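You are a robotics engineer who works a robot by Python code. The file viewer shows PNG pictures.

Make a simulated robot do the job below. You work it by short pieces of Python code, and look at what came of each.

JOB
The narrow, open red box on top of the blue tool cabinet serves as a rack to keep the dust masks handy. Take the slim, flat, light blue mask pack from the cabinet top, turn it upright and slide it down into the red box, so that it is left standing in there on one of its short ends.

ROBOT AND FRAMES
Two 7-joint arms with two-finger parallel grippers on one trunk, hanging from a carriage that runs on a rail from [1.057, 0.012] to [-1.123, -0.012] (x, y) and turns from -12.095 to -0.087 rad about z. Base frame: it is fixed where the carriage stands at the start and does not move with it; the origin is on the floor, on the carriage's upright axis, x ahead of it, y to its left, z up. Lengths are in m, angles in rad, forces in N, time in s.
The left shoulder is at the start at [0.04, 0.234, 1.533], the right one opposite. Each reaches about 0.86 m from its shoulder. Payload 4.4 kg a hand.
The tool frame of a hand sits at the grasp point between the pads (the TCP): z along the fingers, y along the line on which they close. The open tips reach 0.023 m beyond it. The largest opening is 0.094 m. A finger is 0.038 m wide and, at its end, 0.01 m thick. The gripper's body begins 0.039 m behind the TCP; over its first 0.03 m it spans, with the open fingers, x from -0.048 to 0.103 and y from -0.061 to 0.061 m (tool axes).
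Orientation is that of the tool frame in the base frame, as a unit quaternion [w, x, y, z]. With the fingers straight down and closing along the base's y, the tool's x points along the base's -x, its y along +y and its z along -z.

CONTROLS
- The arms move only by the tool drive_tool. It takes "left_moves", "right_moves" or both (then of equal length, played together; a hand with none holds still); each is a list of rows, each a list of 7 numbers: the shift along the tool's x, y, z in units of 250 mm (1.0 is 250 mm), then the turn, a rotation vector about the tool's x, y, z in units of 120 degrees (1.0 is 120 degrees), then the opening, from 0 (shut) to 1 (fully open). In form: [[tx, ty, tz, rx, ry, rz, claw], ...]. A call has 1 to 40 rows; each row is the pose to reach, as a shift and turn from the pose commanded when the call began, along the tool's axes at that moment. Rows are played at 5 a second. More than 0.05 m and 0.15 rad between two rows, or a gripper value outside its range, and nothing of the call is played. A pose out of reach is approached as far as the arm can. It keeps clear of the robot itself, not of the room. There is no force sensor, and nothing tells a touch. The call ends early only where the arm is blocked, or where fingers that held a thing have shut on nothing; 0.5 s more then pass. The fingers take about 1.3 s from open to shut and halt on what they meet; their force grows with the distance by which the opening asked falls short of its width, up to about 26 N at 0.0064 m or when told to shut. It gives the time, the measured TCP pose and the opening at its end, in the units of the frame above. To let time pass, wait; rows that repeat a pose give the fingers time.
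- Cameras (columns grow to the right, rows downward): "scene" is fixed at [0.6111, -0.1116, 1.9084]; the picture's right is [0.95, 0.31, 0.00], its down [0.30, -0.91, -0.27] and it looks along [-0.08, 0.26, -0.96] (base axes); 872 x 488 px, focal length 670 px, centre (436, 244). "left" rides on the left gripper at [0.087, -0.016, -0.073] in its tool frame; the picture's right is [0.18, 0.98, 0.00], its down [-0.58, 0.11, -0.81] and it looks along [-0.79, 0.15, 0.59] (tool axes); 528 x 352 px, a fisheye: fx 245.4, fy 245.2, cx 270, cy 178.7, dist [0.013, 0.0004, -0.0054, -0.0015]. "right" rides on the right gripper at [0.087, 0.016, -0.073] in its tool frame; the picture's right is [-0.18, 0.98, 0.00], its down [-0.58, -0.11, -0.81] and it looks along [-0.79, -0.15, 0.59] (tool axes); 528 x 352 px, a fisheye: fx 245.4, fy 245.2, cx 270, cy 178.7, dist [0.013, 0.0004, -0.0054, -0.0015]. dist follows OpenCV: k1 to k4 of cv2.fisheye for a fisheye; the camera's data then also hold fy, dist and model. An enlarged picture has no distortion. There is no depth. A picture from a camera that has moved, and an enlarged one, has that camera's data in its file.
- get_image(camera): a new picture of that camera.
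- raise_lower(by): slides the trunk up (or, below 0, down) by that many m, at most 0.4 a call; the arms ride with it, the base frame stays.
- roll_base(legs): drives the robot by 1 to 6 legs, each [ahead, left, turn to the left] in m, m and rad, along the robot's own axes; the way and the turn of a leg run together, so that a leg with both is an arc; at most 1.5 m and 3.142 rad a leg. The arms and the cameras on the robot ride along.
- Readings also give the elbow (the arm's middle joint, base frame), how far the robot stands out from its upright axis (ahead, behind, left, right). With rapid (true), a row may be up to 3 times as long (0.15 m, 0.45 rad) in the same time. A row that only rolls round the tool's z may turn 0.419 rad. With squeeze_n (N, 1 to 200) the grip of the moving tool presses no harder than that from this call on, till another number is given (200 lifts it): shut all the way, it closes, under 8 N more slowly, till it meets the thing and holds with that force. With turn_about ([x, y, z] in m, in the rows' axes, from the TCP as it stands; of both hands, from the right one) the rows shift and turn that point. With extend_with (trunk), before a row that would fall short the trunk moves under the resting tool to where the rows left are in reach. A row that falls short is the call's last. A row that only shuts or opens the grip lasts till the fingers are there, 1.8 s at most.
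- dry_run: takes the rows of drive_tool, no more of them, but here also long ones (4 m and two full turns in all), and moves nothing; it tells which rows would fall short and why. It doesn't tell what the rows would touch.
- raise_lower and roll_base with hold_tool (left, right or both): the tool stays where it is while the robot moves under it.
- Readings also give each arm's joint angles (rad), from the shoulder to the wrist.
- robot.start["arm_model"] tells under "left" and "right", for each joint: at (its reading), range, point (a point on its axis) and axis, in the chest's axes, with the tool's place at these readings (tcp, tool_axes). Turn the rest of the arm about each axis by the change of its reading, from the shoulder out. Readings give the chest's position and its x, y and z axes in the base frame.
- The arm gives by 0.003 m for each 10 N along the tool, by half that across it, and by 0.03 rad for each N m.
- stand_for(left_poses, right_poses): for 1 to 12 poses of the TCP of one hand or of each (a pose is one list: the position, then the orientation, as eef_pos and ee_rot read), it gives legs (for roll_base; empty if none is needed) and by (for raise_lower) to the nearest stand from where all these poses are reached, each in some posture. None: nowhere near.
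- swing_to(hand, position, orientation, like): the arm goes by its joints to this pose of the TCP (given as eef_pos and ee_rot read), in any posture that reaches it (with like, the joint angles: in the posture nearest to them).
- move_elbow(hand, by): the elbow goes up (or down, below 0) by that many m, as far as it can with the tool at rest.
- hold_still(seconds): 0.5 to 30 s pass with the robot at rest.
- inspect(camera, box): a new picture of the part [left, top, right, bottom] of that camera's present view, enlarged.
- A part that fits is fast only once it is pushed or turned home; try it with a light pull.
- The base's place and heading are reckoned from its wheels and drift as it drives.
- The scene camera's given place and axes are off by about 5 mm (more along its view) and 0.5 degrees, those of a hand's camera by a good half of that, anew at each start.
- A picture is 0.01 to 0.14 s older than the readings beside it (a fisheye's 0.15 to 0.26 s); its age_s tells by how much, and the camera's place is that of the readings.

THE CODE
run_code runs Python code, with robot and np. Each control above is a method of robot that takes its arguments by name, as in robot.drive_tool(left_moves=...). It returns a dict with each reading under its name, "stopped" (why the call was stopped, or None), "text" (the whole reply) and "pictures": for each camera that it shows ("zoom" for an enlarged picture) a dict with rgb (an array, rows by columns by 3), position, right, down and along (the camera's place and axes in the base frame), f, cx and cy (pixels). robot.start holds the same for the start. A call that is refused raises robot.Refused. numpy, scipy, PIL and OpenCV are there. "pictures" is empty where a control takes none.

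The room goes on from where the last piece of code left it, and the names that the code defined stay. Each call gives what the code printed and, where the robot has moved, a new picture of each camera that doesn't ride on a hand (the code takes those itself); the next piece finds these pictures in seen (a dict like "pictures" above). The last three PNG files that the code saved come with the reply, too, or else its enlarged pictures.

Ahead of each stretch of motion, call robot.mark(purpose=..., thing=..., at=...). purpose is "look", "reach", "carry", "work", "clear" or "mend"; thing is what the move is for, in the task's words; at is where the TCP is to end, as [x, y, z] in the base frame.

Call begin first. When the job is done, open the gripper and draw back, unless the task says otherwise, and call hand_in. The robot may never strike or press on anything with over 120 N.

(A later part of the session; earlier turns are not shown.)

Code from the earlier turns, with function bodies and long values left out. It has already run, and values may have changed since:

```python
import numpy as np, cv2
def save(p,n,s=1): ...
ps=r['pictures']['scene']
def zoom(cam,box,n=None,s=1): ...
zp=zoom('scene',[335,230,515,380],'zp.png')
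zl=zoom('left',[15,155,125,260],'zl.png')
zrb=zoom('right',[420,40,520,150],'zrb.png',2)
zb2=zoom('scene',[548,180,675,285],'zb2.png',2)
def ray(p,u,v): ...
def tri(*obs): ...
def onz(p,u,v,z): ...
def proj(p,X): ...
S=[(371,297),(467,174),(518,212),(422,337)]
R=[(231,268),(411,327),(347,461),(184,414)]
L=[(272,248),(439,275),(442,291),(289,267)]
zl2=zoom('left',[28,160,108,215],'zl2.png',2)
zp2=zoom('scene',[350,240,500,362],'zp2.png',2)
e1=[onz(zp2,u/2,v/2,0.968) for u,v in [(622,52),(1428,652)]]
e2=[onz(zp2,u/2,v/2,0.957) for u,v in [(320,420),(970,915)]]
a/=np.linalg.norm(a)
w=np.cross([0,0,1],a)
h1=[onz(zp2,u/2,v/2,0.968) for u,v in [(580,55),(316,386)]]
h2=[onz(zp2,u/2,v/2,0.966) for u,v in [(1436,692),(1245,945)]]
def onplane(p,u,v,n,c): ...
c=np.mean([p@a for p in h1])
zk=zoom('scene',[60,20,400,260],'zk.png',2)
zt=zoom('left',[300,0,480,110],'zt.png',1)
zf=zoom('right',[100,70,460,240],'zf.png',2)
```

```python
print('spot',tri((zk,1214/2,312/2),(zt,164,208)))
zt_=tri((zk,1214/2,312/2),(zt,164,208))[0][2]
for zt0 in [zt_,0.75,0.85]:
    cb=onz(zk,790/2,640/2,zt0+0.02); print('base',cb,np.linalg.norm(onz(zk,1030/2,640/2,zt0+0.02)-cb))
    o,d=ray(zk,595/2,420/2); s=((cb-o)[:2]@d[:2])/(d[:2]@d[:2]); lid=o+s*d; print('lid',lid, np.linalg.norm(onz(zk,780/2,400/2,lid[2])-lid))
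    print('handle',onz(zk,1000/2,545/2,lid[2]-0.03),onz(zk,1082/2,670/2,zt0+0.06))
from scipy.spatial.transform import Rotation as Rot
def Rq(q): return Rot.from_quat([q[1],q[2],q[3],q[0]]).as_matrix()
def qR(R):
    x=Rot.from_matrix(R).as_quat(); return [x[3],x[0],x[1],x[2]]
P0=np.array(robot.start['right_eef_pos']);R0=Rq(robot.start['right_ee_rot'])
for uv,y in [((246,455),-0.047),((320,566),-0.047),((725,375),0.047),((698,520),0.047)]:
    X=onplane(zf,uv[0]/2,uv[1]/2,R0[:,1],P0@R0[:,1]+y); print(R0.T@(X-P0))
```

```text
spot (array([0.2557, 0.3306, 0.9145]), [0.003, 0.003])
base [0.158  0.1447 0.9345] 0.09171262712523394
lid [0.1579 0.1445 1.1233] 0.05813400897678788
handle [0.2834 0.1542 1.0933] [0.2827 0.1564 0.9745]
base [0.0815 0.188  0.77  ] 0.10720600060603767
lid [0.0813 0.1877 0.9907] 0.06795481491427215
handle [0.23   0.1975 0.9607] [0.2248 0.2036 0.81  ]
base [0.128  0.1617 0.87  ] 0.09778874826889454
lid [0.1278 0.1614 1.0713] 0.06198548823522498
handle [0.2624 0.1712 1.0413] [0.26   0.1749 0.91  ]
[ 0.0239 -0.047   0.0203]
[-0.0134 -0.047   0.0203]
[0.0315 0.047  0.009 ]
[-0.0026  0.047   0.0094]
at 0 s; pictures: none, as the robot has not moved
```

```python
AM=robot.start['arm_model']
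def fk(side,q):
    m=AM[side];T=np.eye(4);pts=[]
    for i in range(7):
        ax=np.array(m['axis'][i]);ax=ax/np.linalg.norm(ax);p=np.array(m['point'][i])
        pts.append(T[:3,:3]@p+T[:3,3])
        Rr=Rot.from_rotvec(ax*(q[i]-m['at'][i])).as_matrix();Ti=np.eye(4);Ti[:3,:3]=Rr;Ti[:3,3]=p-Rr@p;T=T@Ti
    return T[:3,:3]@np.array(m['tcp'])+T[:3,3],T[:3,:3]@np.array(m['tool_axes']).T,pts
def ik(side,q,P,R,it=30):
    q=np.array(q,float);rg=np.array(AM[side]['range'])
    for _ in range(it):
        p,r,_p=fk(side,q);e=np.r_[P-p,0.3*Rot.from_matrix(R@r.T).as_rotvec()]
        if np.linalg.norm(e)<1e-4:break
        J=np.zeros((6,7))
        for i in range(7):
            d=np.zeros(7);d[i]=1e-5;p2,r2,_p=fk(side,q+d);J[:,i]=np.r_[p2-p,0.3*Rot.from_matrix(r2@r.T).as_rotvec()]/1e-5
        q=np.clip(q+J.T@np.linalg.solve(J@J.T+1e-5*np.eye(6),e),rg[:,0],rg[:,1])
    return q,np.linalg.norm(e)
Z=np.array([0,0,1.])
Rg=np.column_stack([-a,w,-Z])
Pg=a*(0.3998+0.057)+w*0.226+Z*0.985
bt=np.array([[0.6935,0.2223],[0.707,0.2707],[0.8136,0.1858],[0.8304,0.235]]);bc=np.r_[bt.mean(0),0]
b=np.r_[(bt[2]+bt[3]-bt[0]-bt[1]),0];b/=np.linalg.norm(b);nb=np.cross(Z,b)
print(Pg,bc,b,nb)
Rf=np.column_stack([Z,np.cross(nb,Z),nb])
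print(Rf, np.degrees(Rot.from_matrix(Rf@Rg.T).magnitude()))
Pf=bc-nb*0.019+Z*(0.962+0.135)
# box floor estimate
for uv in [(700,345),(900,435),(1100,590)]:
    print('floor edge',onplane(zb2,uv[0]/2,uv[1]/2,nb,bc@nb+0.025))
ch=np.array(robot.start['chest position'])
from scipy.spatial.transform import Slerp
def sim(side,q,P1,R1,P2,R2,ch,n=8,show=True):
    sl=Slerp([0,1],Rot.from_matrix([R1,R2]))
    for k in range(1,n*3+1):
        s=k/(n*3);q,e=ik(side,q,P1+(P2-P1)*s-ch,sl(s).as_matrix())
        if show and k%3==0: print(np.round(q,2),round(e,4),'elbow',fk(side,q)[2][3]+ch)
    return q
qg=sim('right',AM['right']['at'],P0,R0,Pg,Rg,ch,2)
ql=sim('right',qg,Pg,Rg,Pg+Z*0.15,Rg,ch,1)
for dx in [0.25,0.3]:
    D=np.array([dx,0,0]);print(dx)
    q=sim('right',ql,Pg+Z*.15+D,Rg,Pf+Z*.11,Rf,ch+D,6)
    q=sim('right',q,Pf+Z*.11,Rf,Pf,Rf,ch+D,2)
PL=np.array(robot.start['left_eef_pos']);RL=Rq(robot.start['left_ee_rot'])
sim('left',AM['left']['at'],PL,RL,PL-[0.3,0,0],RL,ch,3)
print(robot.stand_for(right_poses=[list(Pf)+qR(Rf),list(Pf+Z*.11)+qR(Rf)])['text'])
```

```text
[0.5058 0.0623 0.985 ] [0.7611 0.2284 0.    ] [ 0.9587 -0.2843  0.    ] [ 0.2843  0.9587 -0.    ]
[[ 0.      0.9587  0.2843]
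 [ 0.     -0.2843  0.9587]
 [ 1.      0.     -0.    ]] 118.40500647703733
floor edge [0.7387 0.2612 0.9471]
floor edge [0.7711 0.2516 0.9595]
floor edge [0.8096 0.2402 0.9491]
[ 0.84  0.12 -1.07  1.15  0.76 -1.56  1.02] 0.0 elbow [ 0.328  -0.2501  1.293 ]
[ 0.72 -0.14 -1.14  0.75  0.62 -1.28  1.18] 0.0 elbow [ 0.2905 -0.1535  1.2651]
[ 0.8  -0.01 -1.07  1.27  0.68 -1.69  1.35] 0.0 elbow [ 0.3166 -0.2039  1.2811]
0.25
[ 0.74 -0.03 -0.91  1.26  0.8  -1.61  1.45] 0.0 elbow [ 0.5539 -0.1961  1.2687]
[ 0.66 -0.07 -0.76  1.25  0.9  -1.51  1.54] 0.0 elbow [ 0.536  -0.1862  1.2534]
[ 0.58 -0.12 -0.62  1.26  0.98 -1.38  1.62] 0.0 elbow [ 0.5119 -0.1719  1.2364]
[ 0.48 -0.18 -0.51  1.27  1.06 -1.23  1.68] 0.0 elbow [ 0.4819 -0.1503  1.221 ]
[ 0.38 -0.28 -0.4   1.27  1.13 -1.06  1.71] 0.0 elbow [ 0.4475 -0.1198  1.2113]
[ 0.28 -0.4  -0.31  1.25  1.24 -0.88  1.67] 0.0 elbow [ 0.412  -0.0804  1.2122]
[ 0.3  -0.4  -0.26  1.06  1.37 -0.88  1.44] 0.0 elbow [ 0.4189 -0.0809  1.2147]
[ 0.37 -0.4  -0.2   0.79  1.53 -0.89  1.17] 0.0008 elbow [ 0.4413 -0.0818  1.2244]
0.3
[ 0.72 -0.03 -0.91  1.29  0.79 -1.62  1.46] 0.0 elbow [ 0.5998 -0.1992  1.2642]
[ 0.63 -0.05 -0.77  1.33  0.88 -1.52  1.58] 0.0 elbow [ 0.576  -0.1916  1.244 ]
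[ 0.52 -0.1  -0.64  1.37  0.96 -1.39  1.67] 0.0 elbow [ 0.5444 -0.1784  1.2228]
[ 0.4  -0.16 -0.54  1.4   1.02 -1.24  1.74] 0.0 elbow [ 0.5052 -0.1569  1.2043]
[ 0.27 -0.26 -0.45  1.43  1.08 -1.06  1.77] 0.0 elbow [ 0.4605 -0.1254  1.1937]
[ 0.14 -0.38 -0.39  1.42  1.17 -0.87  1.74] 0.0 elbow [ 0.4143 -0.0849  1.1957]
[ 0.15 -0.37 -0.35  1.25  1.31 -0.86  1.52] 0.0 elbow [ 0.4186 -0.0876  1.1955]
[ 0.19 -0.38 -0.28  1.03  1.46 -0.87  1.27] 0.0 elbow [ 0.4329 -0.0853  1.2002]
[-0.37 -0.02  0.13  2.01  0.03 -1.64 -0.12] 0.0 elbow [-0.068   0.2315  1.172 ]
[-0.65 -0.04  0.15  2.15  0.05 -1.5  -0.14] 0.0 elbow [-0.1628  0.2245  1.2153]
[-0.93 -0.06  0.16  2.21  0.1  -1.29 -0.18] 0.0 elbow [-0.2423  0.2165  1.2834]
legs: [[0.2893, 0.0032, 0.0]]
by: -0.2
at 0 s; pictures: scene
```

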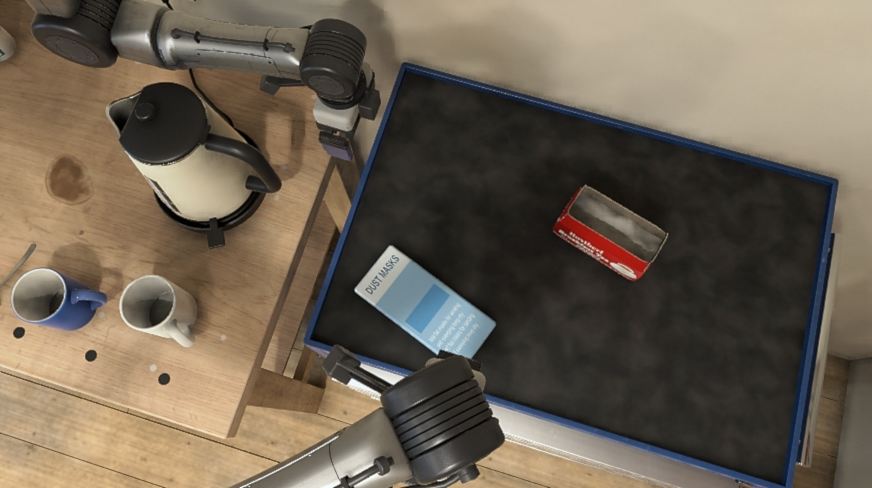

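```python
D=np.array([0.3,0.003,0])
q=sim('right',AM['right']['at'],P0,R0,P0-D,R0,ch,3)
print();q=sim('right',q,P0,R0,Pg,Rg,ch+D,4)
print();q=sim('right',q,Pg,Rg,Pg+Z*.05,Rg,ch+D,1)
print();q=sim('right',q,Pg+Z*.05,Rg,Pf+Z*.11,Rf,ch+D,6)
print();q=sim('right',q,Pf+Z*.11,Rf,Pf,Rf,ch+D,2)
def rel(Pc,Rc,P,R,g):
    return list(Rc.T@(P-Pc)/0.25)+list(Rot.from_matrix(Rc.T@R).as_rotvec()/np.radians(120))+[g]
rows=[rel(P0,R0,P-D,R,1) for P,R in [(P0,R0),(Pg+Z*.05,Rg),(Pg,Rg),(Pg+Z*.05,Rg),(Pf+Z*.11,Rf),(Pf,Rf)]]
print(robot.dry_run(right_moves=rows)['text'])
print(robot.dry_run(left_moves=[rel(PL,RL,PL-D,RL,1)])['text'])
```

```text
[ 0.86  0.4  -0.98  1.7   0.94 -1.86  1.  ] 0.0 elbow [ 0.3198 -0.3569  1.3154]
[ 0.73  0.49 -0.99  2.05  0.93 -1.95  1.21] 0.0 elbow [ 0.2805 -0.3855  1.2879]
[ 0.63  0.54 -1.07  2.34  0.91 -2.01  1.44] 0.0001 elbow [ 0.2481 -0.4025  1.2698]

[ 0.53  0.45 -1.2   2.25  0.71 -1.93  1.52] 0.0 elbow [ 0.5247 -0.3686  1.2363]
[ 0.44  0.36 -1.3   2.11  0.54 -1.84  1.6 ] 0.0 elbow [ 0.4988 -0.3358  1.209 ]
[ 0.35  0.27 -1.37  1.92  0.4  -1.72  1.67] 0.0 elbow [ 0.4719 -0.2996  1.1877]
[ 0.27  0.15 -1.41  1.69  0.3  -1.58  1.75] 0.0 elbow [ 0.4453 -0.258   1.173 ]

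[ 0.29  0.16 -1.39  1.84  0.32 -1.73  1.77] 0.0 elbow [ 0.4529 -0.2596  1.1755]

[ 0.27  0.15 -1.19  1.85  0.5  -1.58  1.8 ] 0.0 elbow [ 0.4514 -0.2589  1.1749]
[ 0.25  0.12 -1.    1.81  0.67 -1.43  1.82] 0.0 elbow [ 0.4471 -0.2482  1.1729]
[ 0.22  0.05 -0.84  1.74  0.83 -1.27  1.84] 0.0 elbow [ 0.4411 -0.2271  1.1708]
[ 0.2  -0.04 -0.71  1.65  0.97 -1.12  1.84] 0.0 elbow [ 0.4345 -0.1959  1.1706]
[ 0.18 -0.16 -0.59  1.55  1.1  -0.96  1.83] 0.0 elbow [ 0.429  -0.1554  1.1754]
[ 0.17 -0.3  -0.48  1.43  1.24 -0.79  1.78] 0.0 elbow [ 0.4264 -0.1073  1.1884]

[ 0.17 -0.3  -0.44  1.26  1.4  -0.78  1.54] 0.0 elbow [ 0.4275 -0.1061  1.1891]
[ 0.2  -0.33 -0.37  1.04  1.54 -0.81  1.28] 0.0 elbow [ 0.438  -0.0984  1.1949]
every row is in reach
every row is in reach
at 0 s; pictures: scene
```

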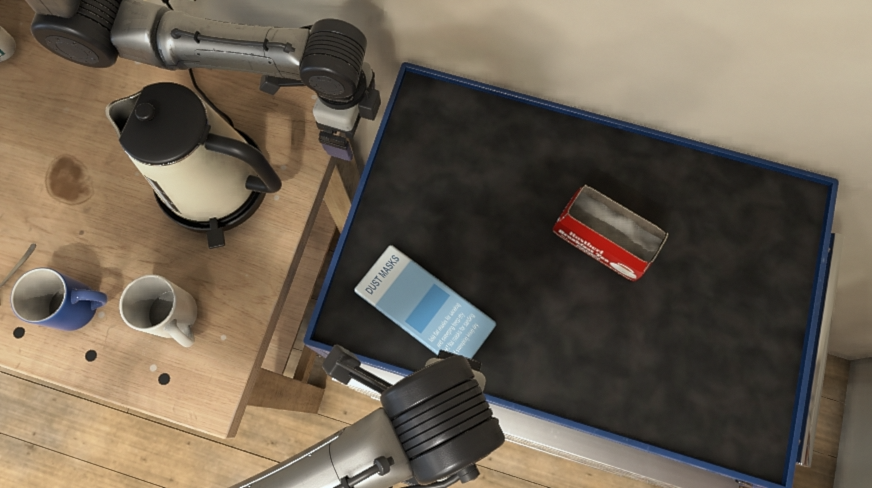

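```python
robot.mark(purpose='reach',thing='mask pack',at=[float(x) for x in Pg])
st=robot.roll_base(legs=[[0.30,0.003,0.0]],hold_tool='both')
print(st['text'])
```

```text
time: 6.6
left_eef_pos: [0.3569, 0.2731, 1.0001]
left_ee_rot: [0.0, 0.0, 1.0, 0.001]
left_grip_width: 0.0941
left_joint angles: [-0.932, -0.063, 0.159, 2.211, 0.094, -1.281, -0.173]
left_elbow: [0.06, 0.2179, 1.2822]
right_eef_pos: [0.613, -0.1027, 1.228]
right_ee_rot: [0.001, -0.001, 1.0, 0.0]
right_grip_width: 0.0942
right_joint angles: [0.618, 0.532, -1.061, 2.34, 0.902, -2.019, 1.435]
right_elbow: [0.5459, -0.3992, 1.2679]
trunk travel left (down, up): [-0.67, 0.1]
robot x, y, heading: [0.2967, 0.008, 0.001]
stands out: [0.36, 0.315, 0.332, 0.478]
chest position: [0.3006, 0.0035, 1.5335]
chest axes: [[1.0, -0.0014, -0.0002], [0.0014, 1.0, 0.0001], [0.0002, -0.0001, 1.0]]
at 7 s; pictures: scene
```

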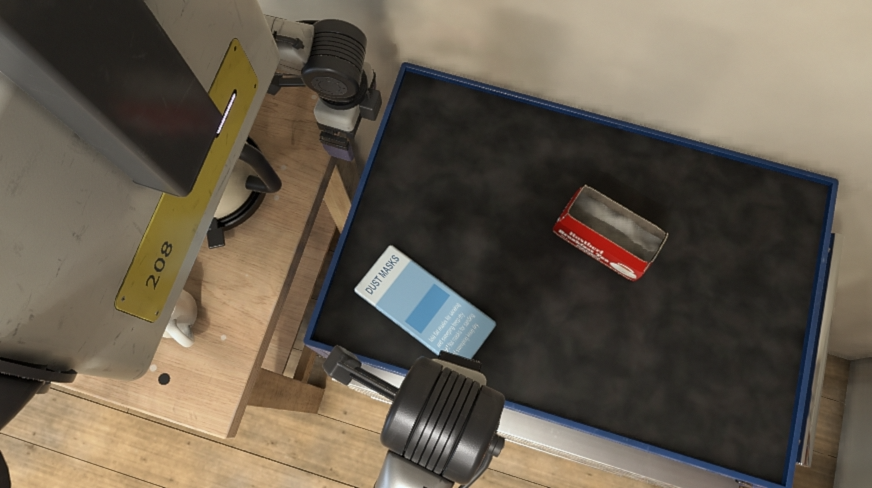

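```python
def bez(pts,s):
    pts=[np.array(p,float) for p in pts]
    while len(pts)>1: pts=[p+(q_-p)*s for p,q_ in zip(pts[:-1],pts[1:])]
    return pts[0]
def ease(s): s=min(max(s,0),1); return s*s*(3-2*s)
def cur(st): return np.array(st['right_eef_pos']),Rq(st['right_ee_rot'])
def steps(Pc,Rc,poses):
    ps_=[(Pc,Rc)]+[(p[0],p[1]) for p in poses]
    return max(np.linalg.norm(x[0]-y[0]) for x,y in zip(ps_[:-1],ps_[1:])),max(Rot.from_matrix(x[1].T@y[1]).magnitude() for x,y in zip(ps_[:-1],ps_[1:]))
Pc,Rc=cur(st)
Ppre=Pg+Z*0.04
sl=Slerp([0,1],Rot.from_matrix([Rc,Rg]));n=12
poses=[(bez([Pc,Ppre+Z*0.09,Ppre],ease(k/n)),sl(ease(k/n*1.15)).as_matrix(),1) for k in range(1,n+1)]
print(steps(Pc,Rc,poses))
rows=[rel(Pc,Rc,*p) for p in poses]
d=robot.dry_run(right_moves=rows)['text'];print(d)
if 'every row' in d:
    st=robot.drive_tool(right_moves=rows);print(st['text'])
    pr2=robot.get_image(camera='right')['pictures']['right'];save(pr2,'r.png',2)
    zr2=zoom('right',[100,20,440,230],'zr2.png',2)
    zl3=zoom('left',[20,155,125,290],'zl3.png',2)
```

```text
(np.float64(0.03994665952881869), 0.04842109093119556)
every row is in reach
time: 9.2
left_eef_pos: [0.3569, 0.273, 1.0001]
left_ee_rot: [0.0, 0.0, 1.0, 0.001]
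left_grip_width: 0.0941
left_joint angles: [-0.934, -0.063, 0.159, 2.211, 0.094, -1.281, -0.173]
left_elbow: [0.06, 0.2179, 1.2822]
right_eef_pos: [0.5052, 0.0627, 1.0265]
right_ee_rot: [0.0, 0.166, 0.986, -0.003]
right_grip_width: 0.0942
right_joint angles: [0.559, 0.162, -1.693, 1.813, 0.536, -1.581, 2.047]
right_elbow: [0.535, -0.2622, 1.2131]
right joints allow a turn about the tool's z of: [1.92, -5.76]
trunk travel left (down, up): [-0.67, 0.1]
robot x, y, heading: [0.2967, 0.008, 0.001]
stands out: [0.307, 0.315, 0.332, 0.324]
chest position: [0.3007, 0.0034, 1.5332]
chest axes: [[1.0, -0.0014, -0.0001], [0.0014, 1.0, 0.0], [0.0001, 0.0, 1.0]]
(528, 528, 3) {'position': array([0.428 , 0.1089, 1.0988]), 'right': array([ 0.4964,  0.868 , -0.0046]), 'down': array([ 0.5148, -0.2902,  0.8067]), 'along': array([ 0.6989, -0.4028, -0.591 ]), 'f': 263.1, 'cx': 263.8, 'cy': 353.8, 'age_s': 0.171}
(528, 528, 3) {'position': array([0.2687, 0.257 , 1.0738]), 'right': array([-0.1827,  0.9832,  0.    ]), 'down': array([0.5809, 0.1079, 0.8068]), 'along': array([ 0.7933,  0.1474, -0.5908]), 'f': 447.4, 'cx': 827.5, 'cy': 113.6, 'age_s': 0.239}
at 9 s; pictures: scene, r.png, zr2.png, zl3.png
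```

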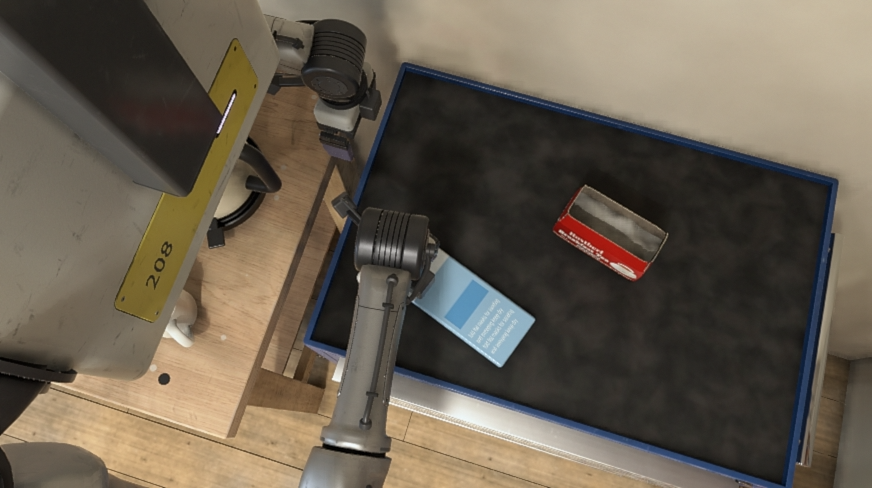

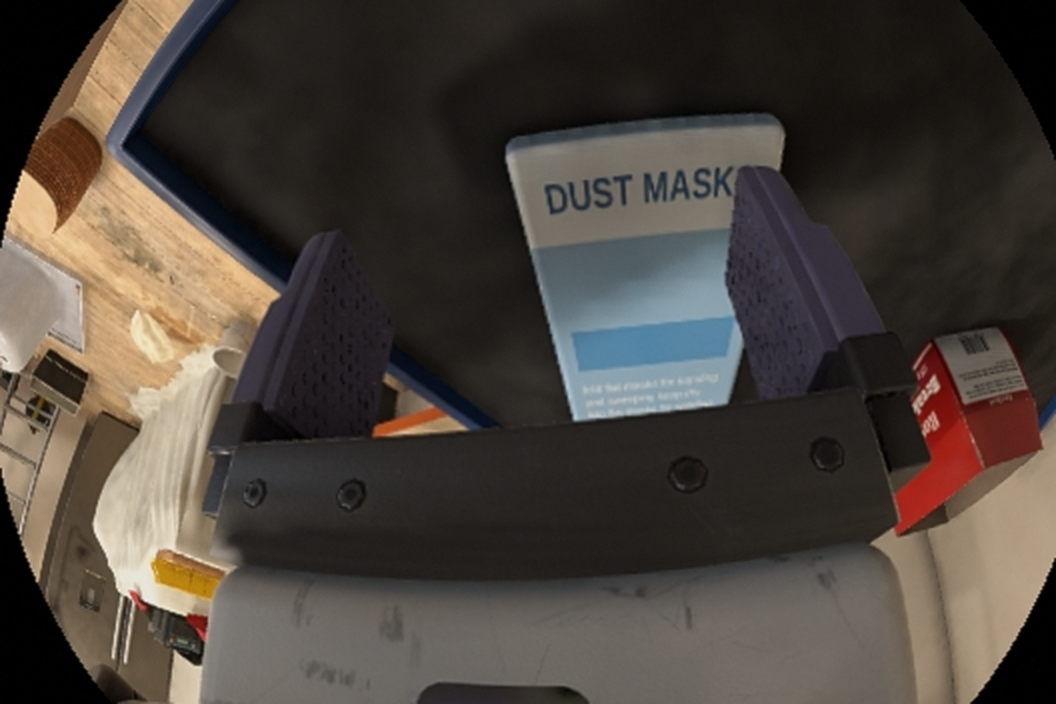

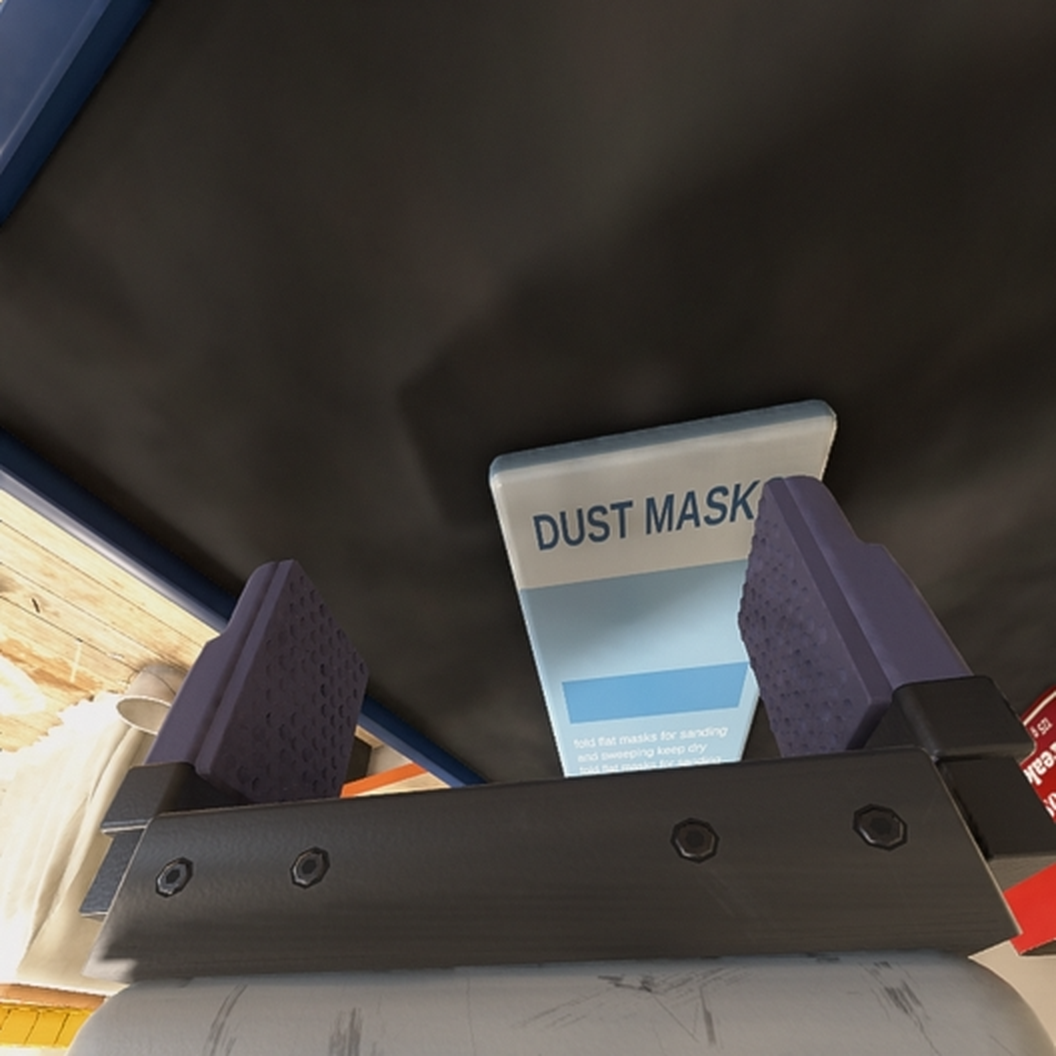

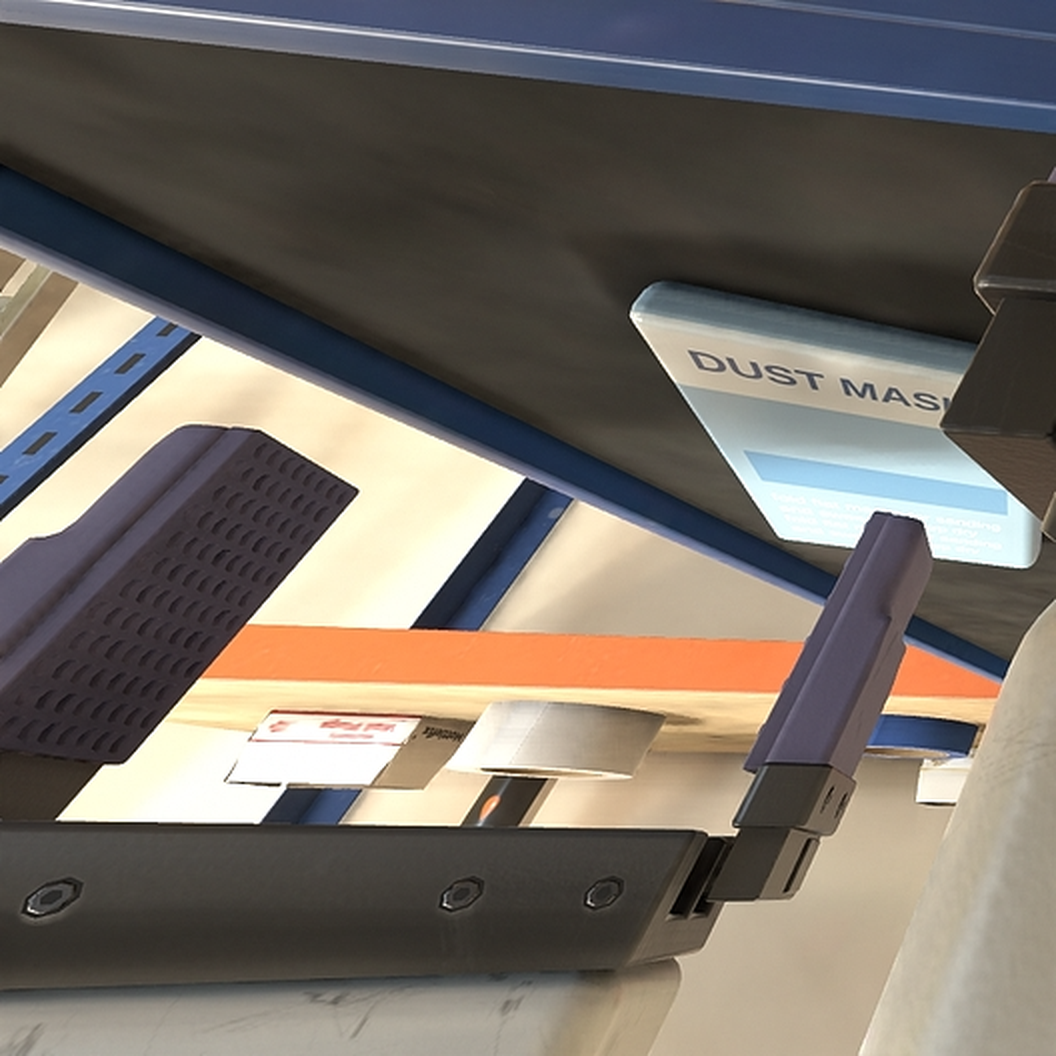

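```python
zp3=zoom('scene',[395,240,545,375],'zp3.png',2)
zr3=zoom('right',[240,45,405,215],'zr3.png',2)
zb3=zoom('scene',[548,180,675,285],'zb3.png',2)
```

```text
(488, 872, 3) {'position': array([ 0.6111, -0.1116,  1.9084]), 'right': array([0.9509, 0.3096, 0.    ]), 'down': array([ 0.2979, -0.9147, -0.2731]), 'along': array([-0.0845,  0.2596, -0.962 ]), 'f': 2423.3, 'cx': 313.1, 'cy': 14.5, 'age_s': 0.101}
(528, 528, 3) {'position': array([0.428 , 0.1089, 1.0988]), 'right': array([ 0.4964,  0.868 , -0.0046]), 'down': array([ 0.5148, -0.2902,  0.8067]), 'along': array([ 0.6989, -0.4028, -0.591 ]), 'f': 622.8, 'cx': 92.0, 'cy': 424.7, 'age_s': 0.171}
(488, 872, 3) {'position': array([ 0.6111, -0.1116,  1.9084]), 'right': array([0.9509, 0.3096, 0.    ]), 'down': array([ 0.2979, -0.9147, -0.2731]), 'along': array([-0.0845,  0.2596, -0.962 ]), 'f': 3115.7, 'cx': -379.7, 'cy': 297.4, 'age_s': 0.101}
at 9 s; pictures: zp3.png, zr3.png, zb3.png
```

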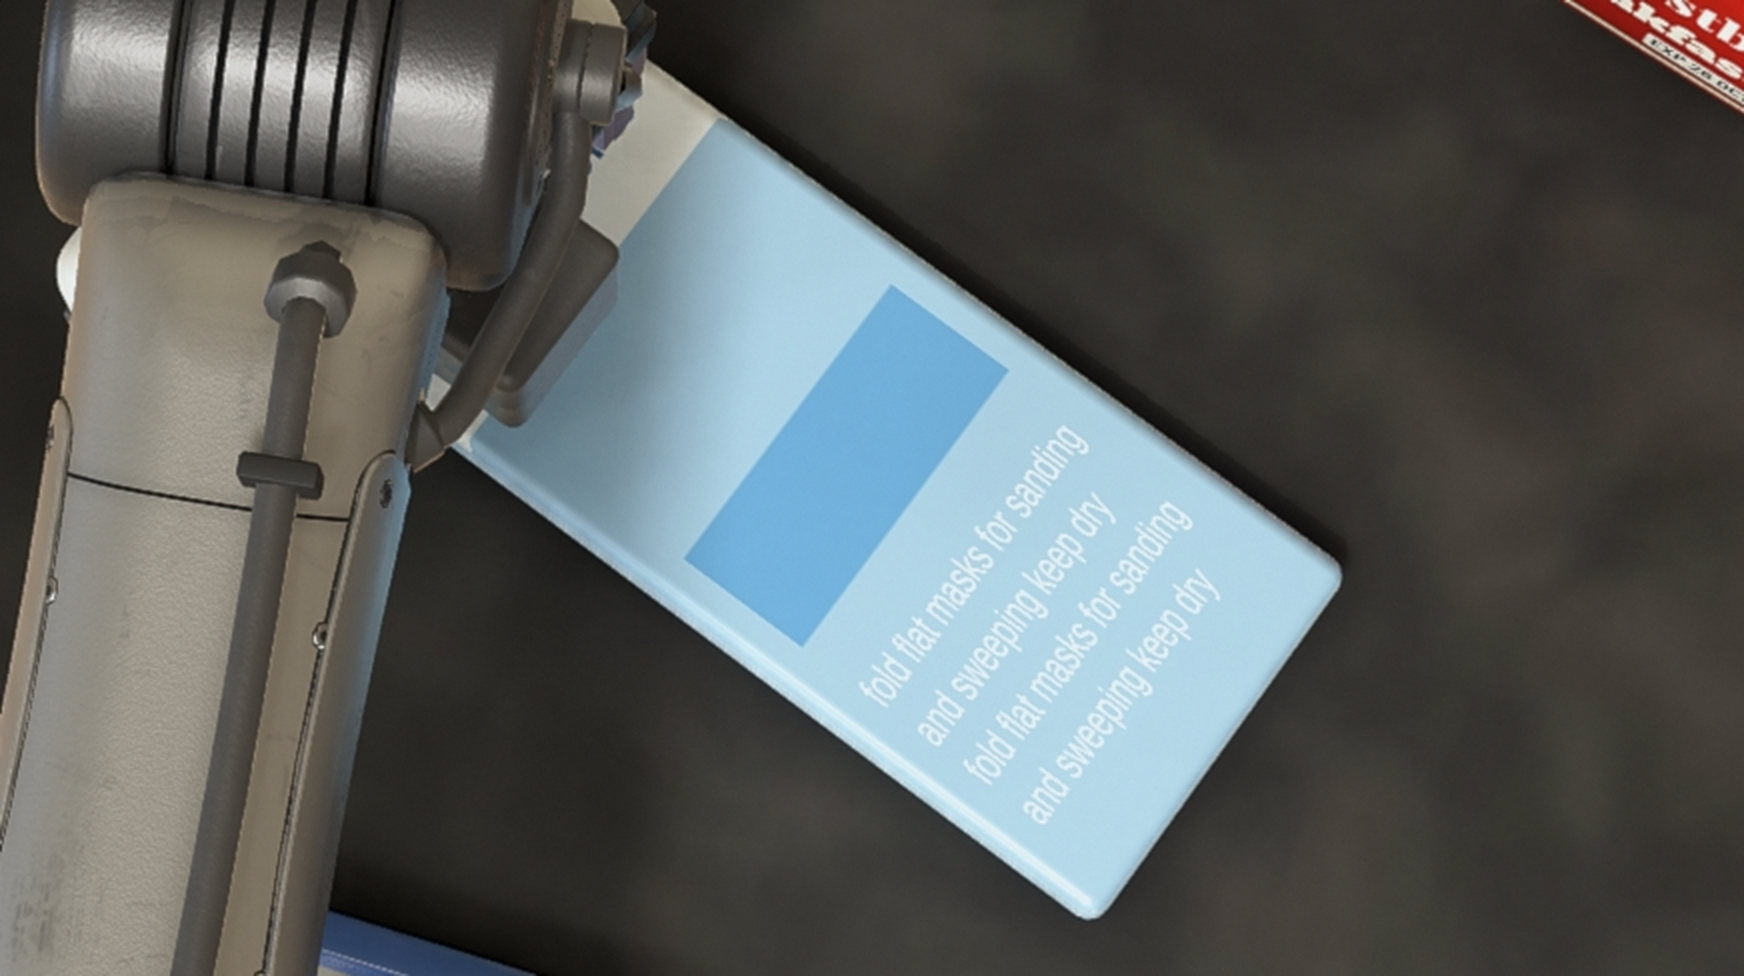

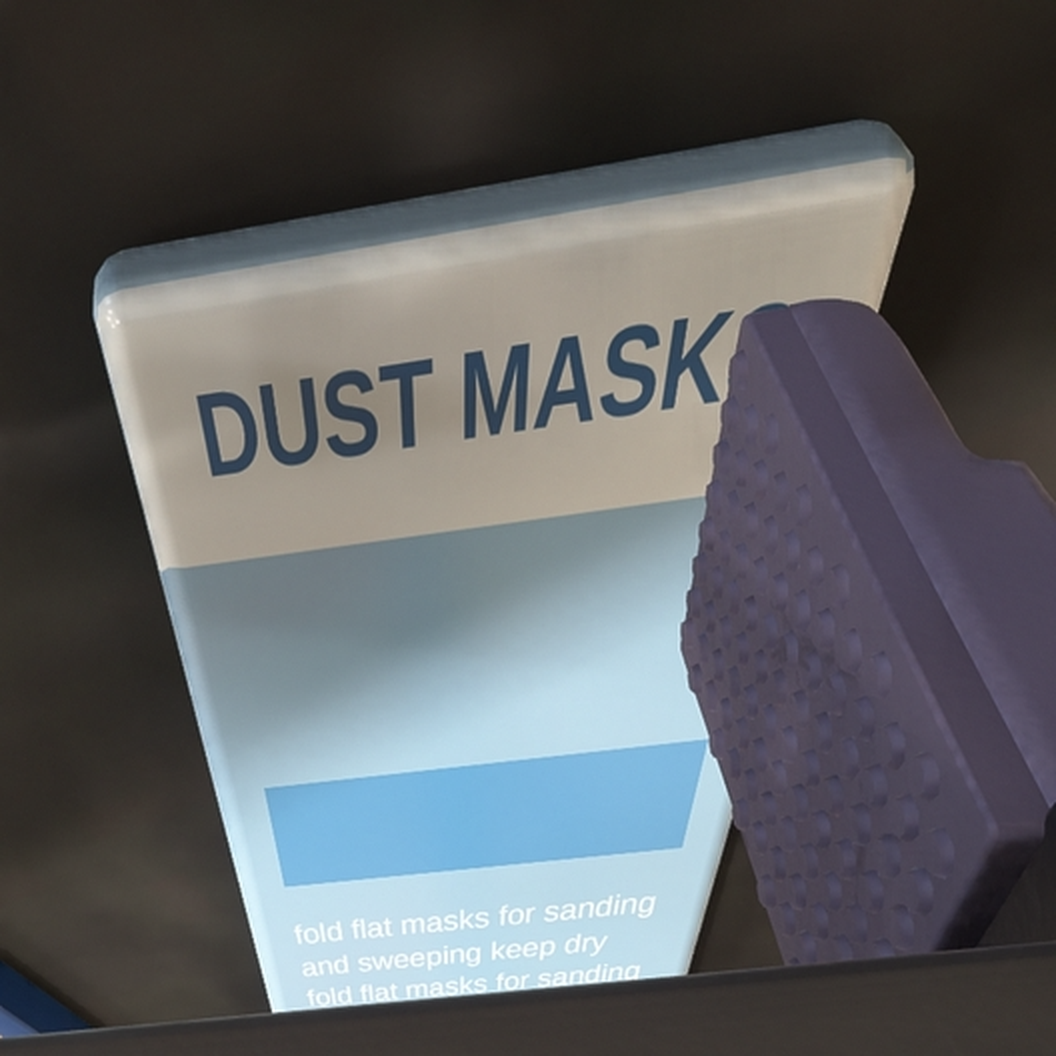

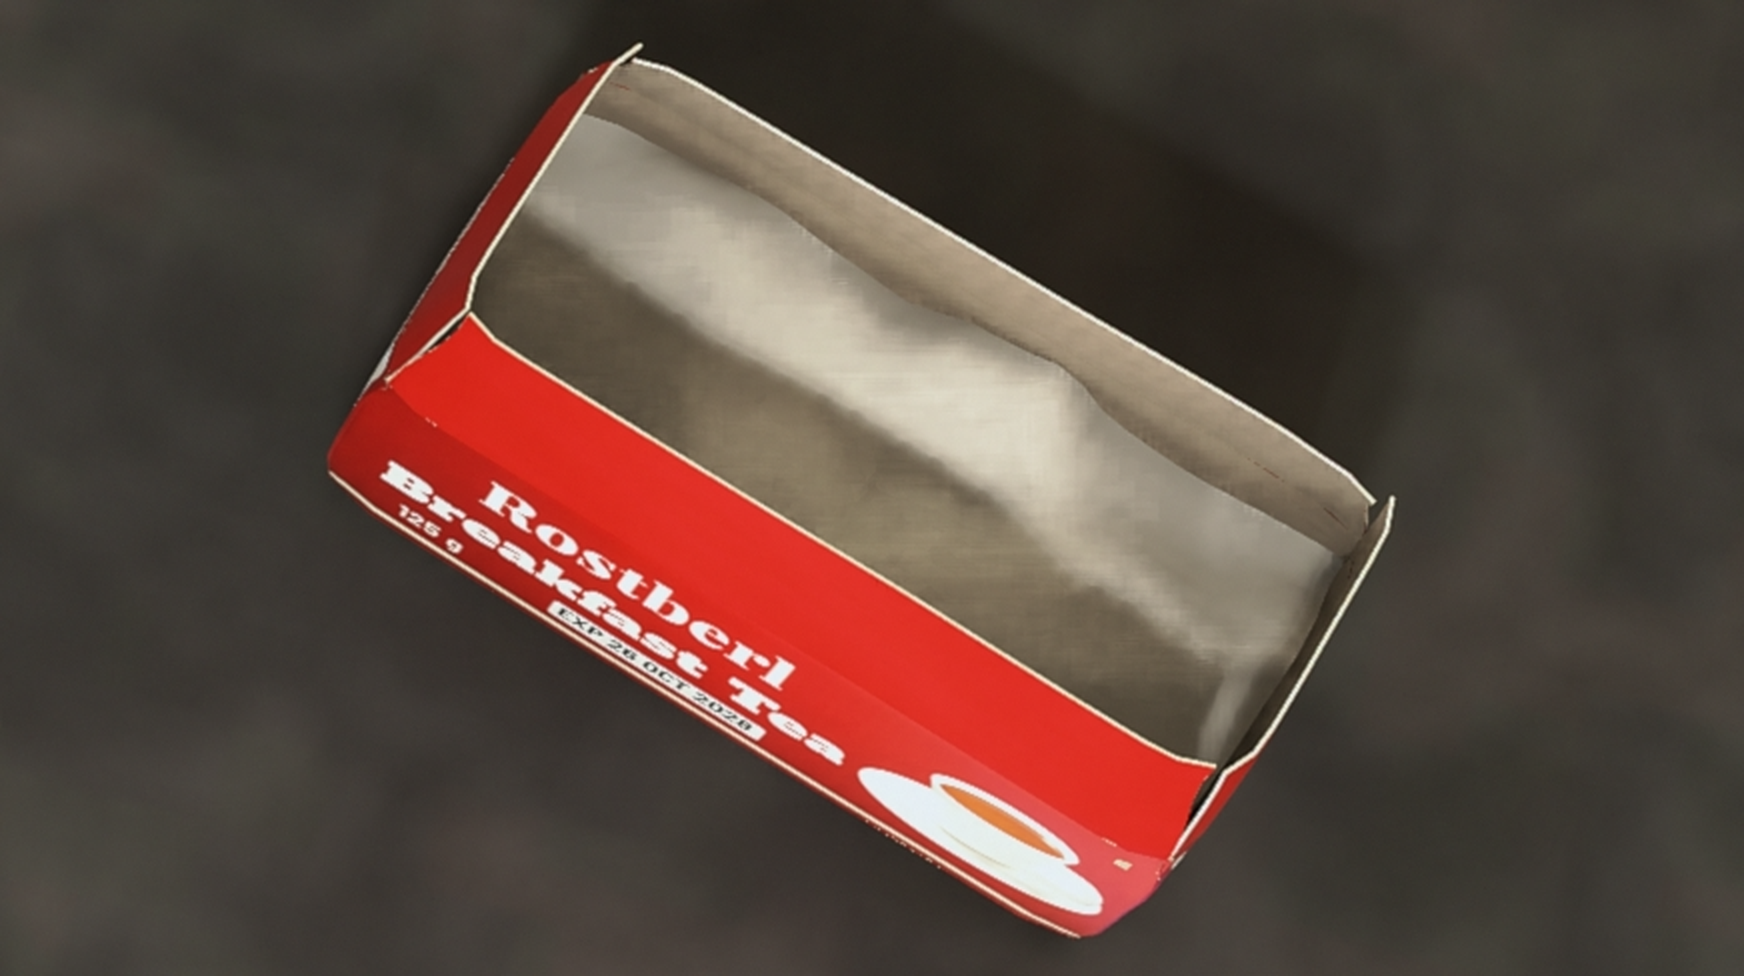

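```python
S=[(684,558),(892,284),(1009,371),(802,647)]
Rr_=[(264,788),(707,740),(682,848),(285,886)]
L=[(742,450),(1004,490),(1006,515),(766,476)]
Pc,Rc=cur(st)
for s,r_,l in zip(S,Rr_,L):
    s=np.array(s)/2;r_=np.array(r_)/2;l=np.array(l)/2
    print('SR',tri((zp3,*s),(zr3,*r_)),'SL',tri((zp3,*s),(zl3,*l)),'RL',tri((zl3,*l),(zr3,*r_)))
for z in [0.966,0.970,0.974]:
    A=np.array([onz(zp3,u/2,v/2,z) for u,v in S]);B=np.array([onz(zr3,u/2,v/2,z) for u,v in Rr_]);C=np.array([onz(zl3,u/2,v/2,z) for u,v in L])
    for nm,X in zip('SRL',(A,B,C)):
        d=(X[1]-X[0]+X[2]-X[3])/2
        print(z,nm,X.mean(0),'a,w',round(X.mean(0)@a,4),round(X.mean(0)@w,4),'len',round(np.linalg.norm(d),4),'ang',round(np.degrees(np.arctan2(d[1],d[0]))-90,2))
print('edges R',[(round(onz(zr3,u/2,v/2,0.967)@a,4),round(onz(zr3,u/2,v/2,0.967)@w,4)) for u,v in [(95,320),(160,571),(272,1008),(913,190),(881,308),(727,830),(688,970)]])
print('edges S',[(round(onz(zp3,u/2,v/2,z)@a,4),round(onz(zp3,u/2,v/2,z)@w,4)) for u,v,z in [(650,62,.968),(1330,553,.968),(465,456,.961),(1075,912,.961),(1338,590,.965),(1105,910,.965)]])
print('tcp a,w',Pc@a,Pc@w)
# finger tips from R and L
print(tri((zr2,292/2,560/2),(zl3,259/2,430/2)),tri((zr2,369/2,670/2),(zl3,359/2,490/2)),tri((zr2,766/2,482/2),(zl3,875/2,513/2)))
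zrb2=zoom('right',[440,155,527,275],'zrb2.png',2)
```

```text
SR (array([0.5721, 0.0421, 0.9705]), [0.0011, 0.0011]) SL (array([0.5702, 0.0397, 0.9705]), [0.0041, 0.0041]) RL (array([0.5668, 0.0406, 0.972 ]), [0.0029, 0.0029])
SR (array([0.5949, 0.1071, 0.9705]), [0.0007, 0.0007]) SL (array([0.5929, 0.1036, 0.9708]), [0.0046, 0.0046]) RL (array([0.5859, 0.1046, 0.974 ]), [0.0032, 0.0032])
SR (array([0.6221, 0.0975, 0.9705]), [0.0007, 0.0007]) SL (array([0.6201, 0.0941, 0.9707]), [0.0045, 0.0045]) RL (array([0.6119, 0.0957, 0.9741]), [0.0031, 0.0031])
SR (array([0.5993, 0.0326, 0.9704]), [0.001, 0.001]) SL (array([0.5974, 0.0305, 0.969 ]), [0.0039, 0.0039]) RL (array([0.5956, 0.0303, 0.9701]), [0.003, 0.003])
0.966 S [0.5974 0.0715 0.966 ] a,w 0.5402 0.2649 len 0.0689 ang -19.08
0.966 R [0.6025 0.0677 0.966 ] a,w 0.5462 0.263 len 0.0716 ang -19.66
0.966 L [0.604  0.0569 0.966 ] a,w 0.5513 0.2533 len 0.069 ang -21.72
0.97 S [0.5974 0.0707 0.97  ] a,w 0.5405 0.2642 len 0.0686 ang -19.08
0.97 R [0.5972 0.069  0.97  ] a,w 0.5409 0.2625 len 0.0694 ang -19.66
0.97 L [0.5916 0.0643 0.97  ] a,w 0.5371 0.2562 len 0.0664 ang -21.72
0.974 S [0.5975 0.0699 0.974 ] a,w 0.5408 0.2635 len 0.0683 ang -19.08
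0.974 R [0.592  0.0702 0.974 ] a,w 0.5355 0.2619 len 0.0673 ang -19.66
0.974 L [0.5791 0.0717 0.974 ] a,w 0.5229 0.2591 len 0.0639 ang -21.72
edges R [(np.float64(0.4431), np.float64(0.2195)), (np.float64(0.4806), np.float64(0.2195)), (np.float64(0.6052), np.float64(0.2192)), (np.float64(0.4443), np.float64(0.3064)), (np.float64(0.4575), np.float64(0.3065)), (np.float64(0.5557), np.float64(0.3054)), (np.float64(0.6042), np.float64(0.3054))]
edges S [(np.float64(0.4598), np.float64(0.3063)), (np.float64(0.626), np.float64(0.3077)), (np.float64(0.4786), np.float64(0.2211)), (np.float64(0.6271), np.float64(0.222)), (np.float64(0.6315), np.float64(0.3033)), (np.float64(0.6314), np.float64(0.2253))]
tcp a,w 0.45608054280127913 0.22616115598857953
(array([0.4664, 0.0314, 1.0074]), [0.0022, 0.0022]) (array([0.5018, 0.0186, 1.0066]), [0.0015, 0.0015]) (array([0.4977, 0.1206, 1.0064]), [0.0005, 0.0005])
(528, 528, 3) {'position': array([0.428 , 0.1089, 1.0988]), 'right': array([ 0.4964,  0.868 , -0.0046]), 'down': array([ 0.5148, -0.2902,  0.8067]), 'along': array([ 0.6989, -0.4028, -0.591 ]), 'f': 486.5, 'cx': -402.4, 'cy': 128.1, 'age_s': 0.171}
at 9 s; pictures: zrb2.png
```

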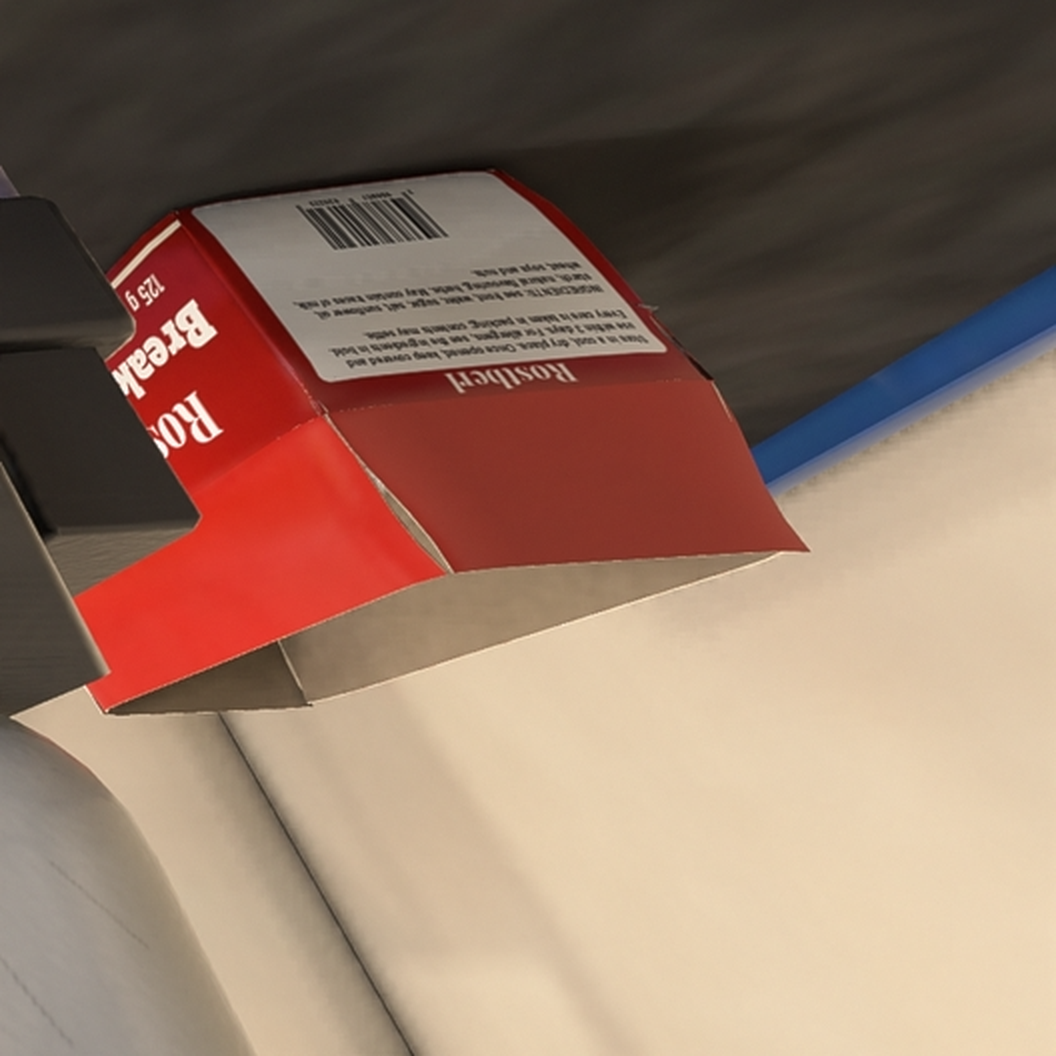

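```python
for zt_ in [0.019,0.023]:
    T=[Rc.T@(onplane(zr2,u/2,v/2,Rc[:,2],Pc@Rc[:,2]+zt_)-Pc) for u,v in [(292,560),(369,670),(766,482),(738,622)]]
    print(np.array(T),np.mean(T,0))
for s,r_,r0 in [((470,313),(446,573),(641,801)),((641,45),(808,551),(737,812)),((1215,766),(104,713),(416,1014)),((1393,497),(310,706),(480,1018)),((329,465),(176,209),(533,724)),((388,381),(326,414),(597,760))]:
    print(tri((zb3,s[0]/2,s[1]/2),(zrb2,r_[0]/2,r_[1]/2)),tri((zrb,r0[0]/2,r0[1]/2),(zrb2,r_[0]/2,r_[1]/2)))
X=tri((zb3,388/2,381/2),(zrb2,326/2,414/2))[0]
for uv in [(176,209),(497,169),(326,414),(712,378)]:
    Y=onplane(zrb2,uv[0]/2,uv[1]/2,b,X@b);print(Y,(Y-bc)@nb)
for uv in [(500,183),(500,225)]: print(onplane(zr3,uv[0]/2,uv[1]/2,a,0.4395))
```

```text
[[ 0.0271 -0.0443  0.019 ]
 [-0.0097 -0.0435  0.019 ]
 [ 0.0269  0.0515  0.019 ]
 [-0.0095  0.0512  0.019 ]] [0.0087 0.0037 0.019 ]
[[ 0.0244 -0.047   0.023 ]
 [-0.0139 -0.0461  0.023 ]
 [ 0.0243  0.053   0.023 ]
 [-0.0138  0.0526  0.023 ]] [0.0052 0.0031 0.023 ]
(array([0.6933, 0.2187, 1.0401]), [0.0007, 0.0007]) (array([0.6891, 0.2156, 1.0402]), [0.0008, 0.0008])
(array([0.7066, 0.2671, 1.0401]), [0.0007, 0.0007]) (array([0.7028, 0.2636, 1.0402]), [0.0008, 0.0008])
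(array([0.8127, 0.1848, 1.0399]), [0.0015, 0.0015]) (array([0.8131, 0.1836, 1.0396]), [0.0002, 0.0002])
(array([0.8284, 0.2322, 1.0398]), [0.0016, 0.0016]) (array([0.8261, 0.2292, 1.0391]), [0.0009, 0.0009])
(array([0.6862, 0.2172, 0.9595]), [0.0013, 0.0013]) (array([0.6827, 0.2144, 0.9611]), [0.0, 0.0])
(array([0.687 , 0.2159, 1.0102]), [0.0005, 0.0005]) (array([0.6822, 0.2126, 1.011 ]), [0.0011, 0.0011])
[0.6871 0.2162 0.9588] -0.03282173319466036
[0.704  0.2733 0.9585] 0.026801606650276113
[0.6868 0.2153 1.0102] -0.033710499490282736
[0.7039 0.273  1.0096] 0.026402297671156864
[0.5025 0.1052 0.96  ]
[0.5021 0.104  0.9685]
at 9 s; pictures: none, as the robot has not moved
```

```python
Pg=a*(0.4395+0.057)+w*0.2603+Z*0.9825
robot.mark(purpose='reach',thing='mask pack',at=[float(x) for x in Pg])
Pcmd,Rcmd=Ppre.copy(),Rg.copy()
def go(poses,**kw):
    global st,Pcmd,Rcmd
    print('steps',steps(Pcmd,Rcmd,poses))
    rows=[rel(Pcmd,Rcmd,*p) for p in poses]
    d=robot.dry_run(right_moves=rows)['text']
    if 'every row' not in d: print(d); return False
    st=robot.drive_tool(right_moves=rows,**kw)
    Pcmd,Rcmd=poses[-1][0].copy(),poses[-1][1].copy()
    P,R_=cur(st)
    print('stopped',st['stopped'],'t',st['time'],'pos',P,'err',P-Pcmd,'roterr',Rot.from_matrix(R_@Rcmd.T).as_rotvec(),'grip',st['right_grip_width'],'q',st['right_joint angles'],'elbow',st['right_elbow'],'chest',st['chest position'],'left',st['left_eef_pos'])
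    return st['stopped'] is None
P2=Pg+Z*0.02;n=5
go([(bez([Pcmd,P2+Z*0.018,P2],ease(k/n)),Rg,1) for k in range(1,n+1)])
zr4=zoom('right',[100,20,440,230],'zr4.png',2)
```

```text
steps (np.float64(0.0204380874473294), 0.0)
stopped None t 10.6 pos [0.5565 0.0814 1.0037] err [ 0.0019 -0.0002  0.0012] roterr [ 0.0007  0.0039 -0.0007] grip 0.0942 q [0.597, 0.106, -1.651, 1.625, 0.592, -1.48, 1.944] elbow [0.5487, -0.2426, 1.2204] chest [0.302, 0.0038, 1.5318] left [0.3568, 0.2731, 1.0001]
(528, 528, 3) {'position': array([0.4789, 0.1267, 1.0764]), 'right': array([ 0.5003,  0.8658, -0.0011]), 'down': array([ 0.5146, -0.2963,  0.8046]), 'along': array([ 0.6963, -0.4032, -0.5938]), 'f': 263.1, 'cx': 263.8, 'cy': 353.8, 'age_s': 0.161}
at 11 s; pictures: scene, zr4.png
```

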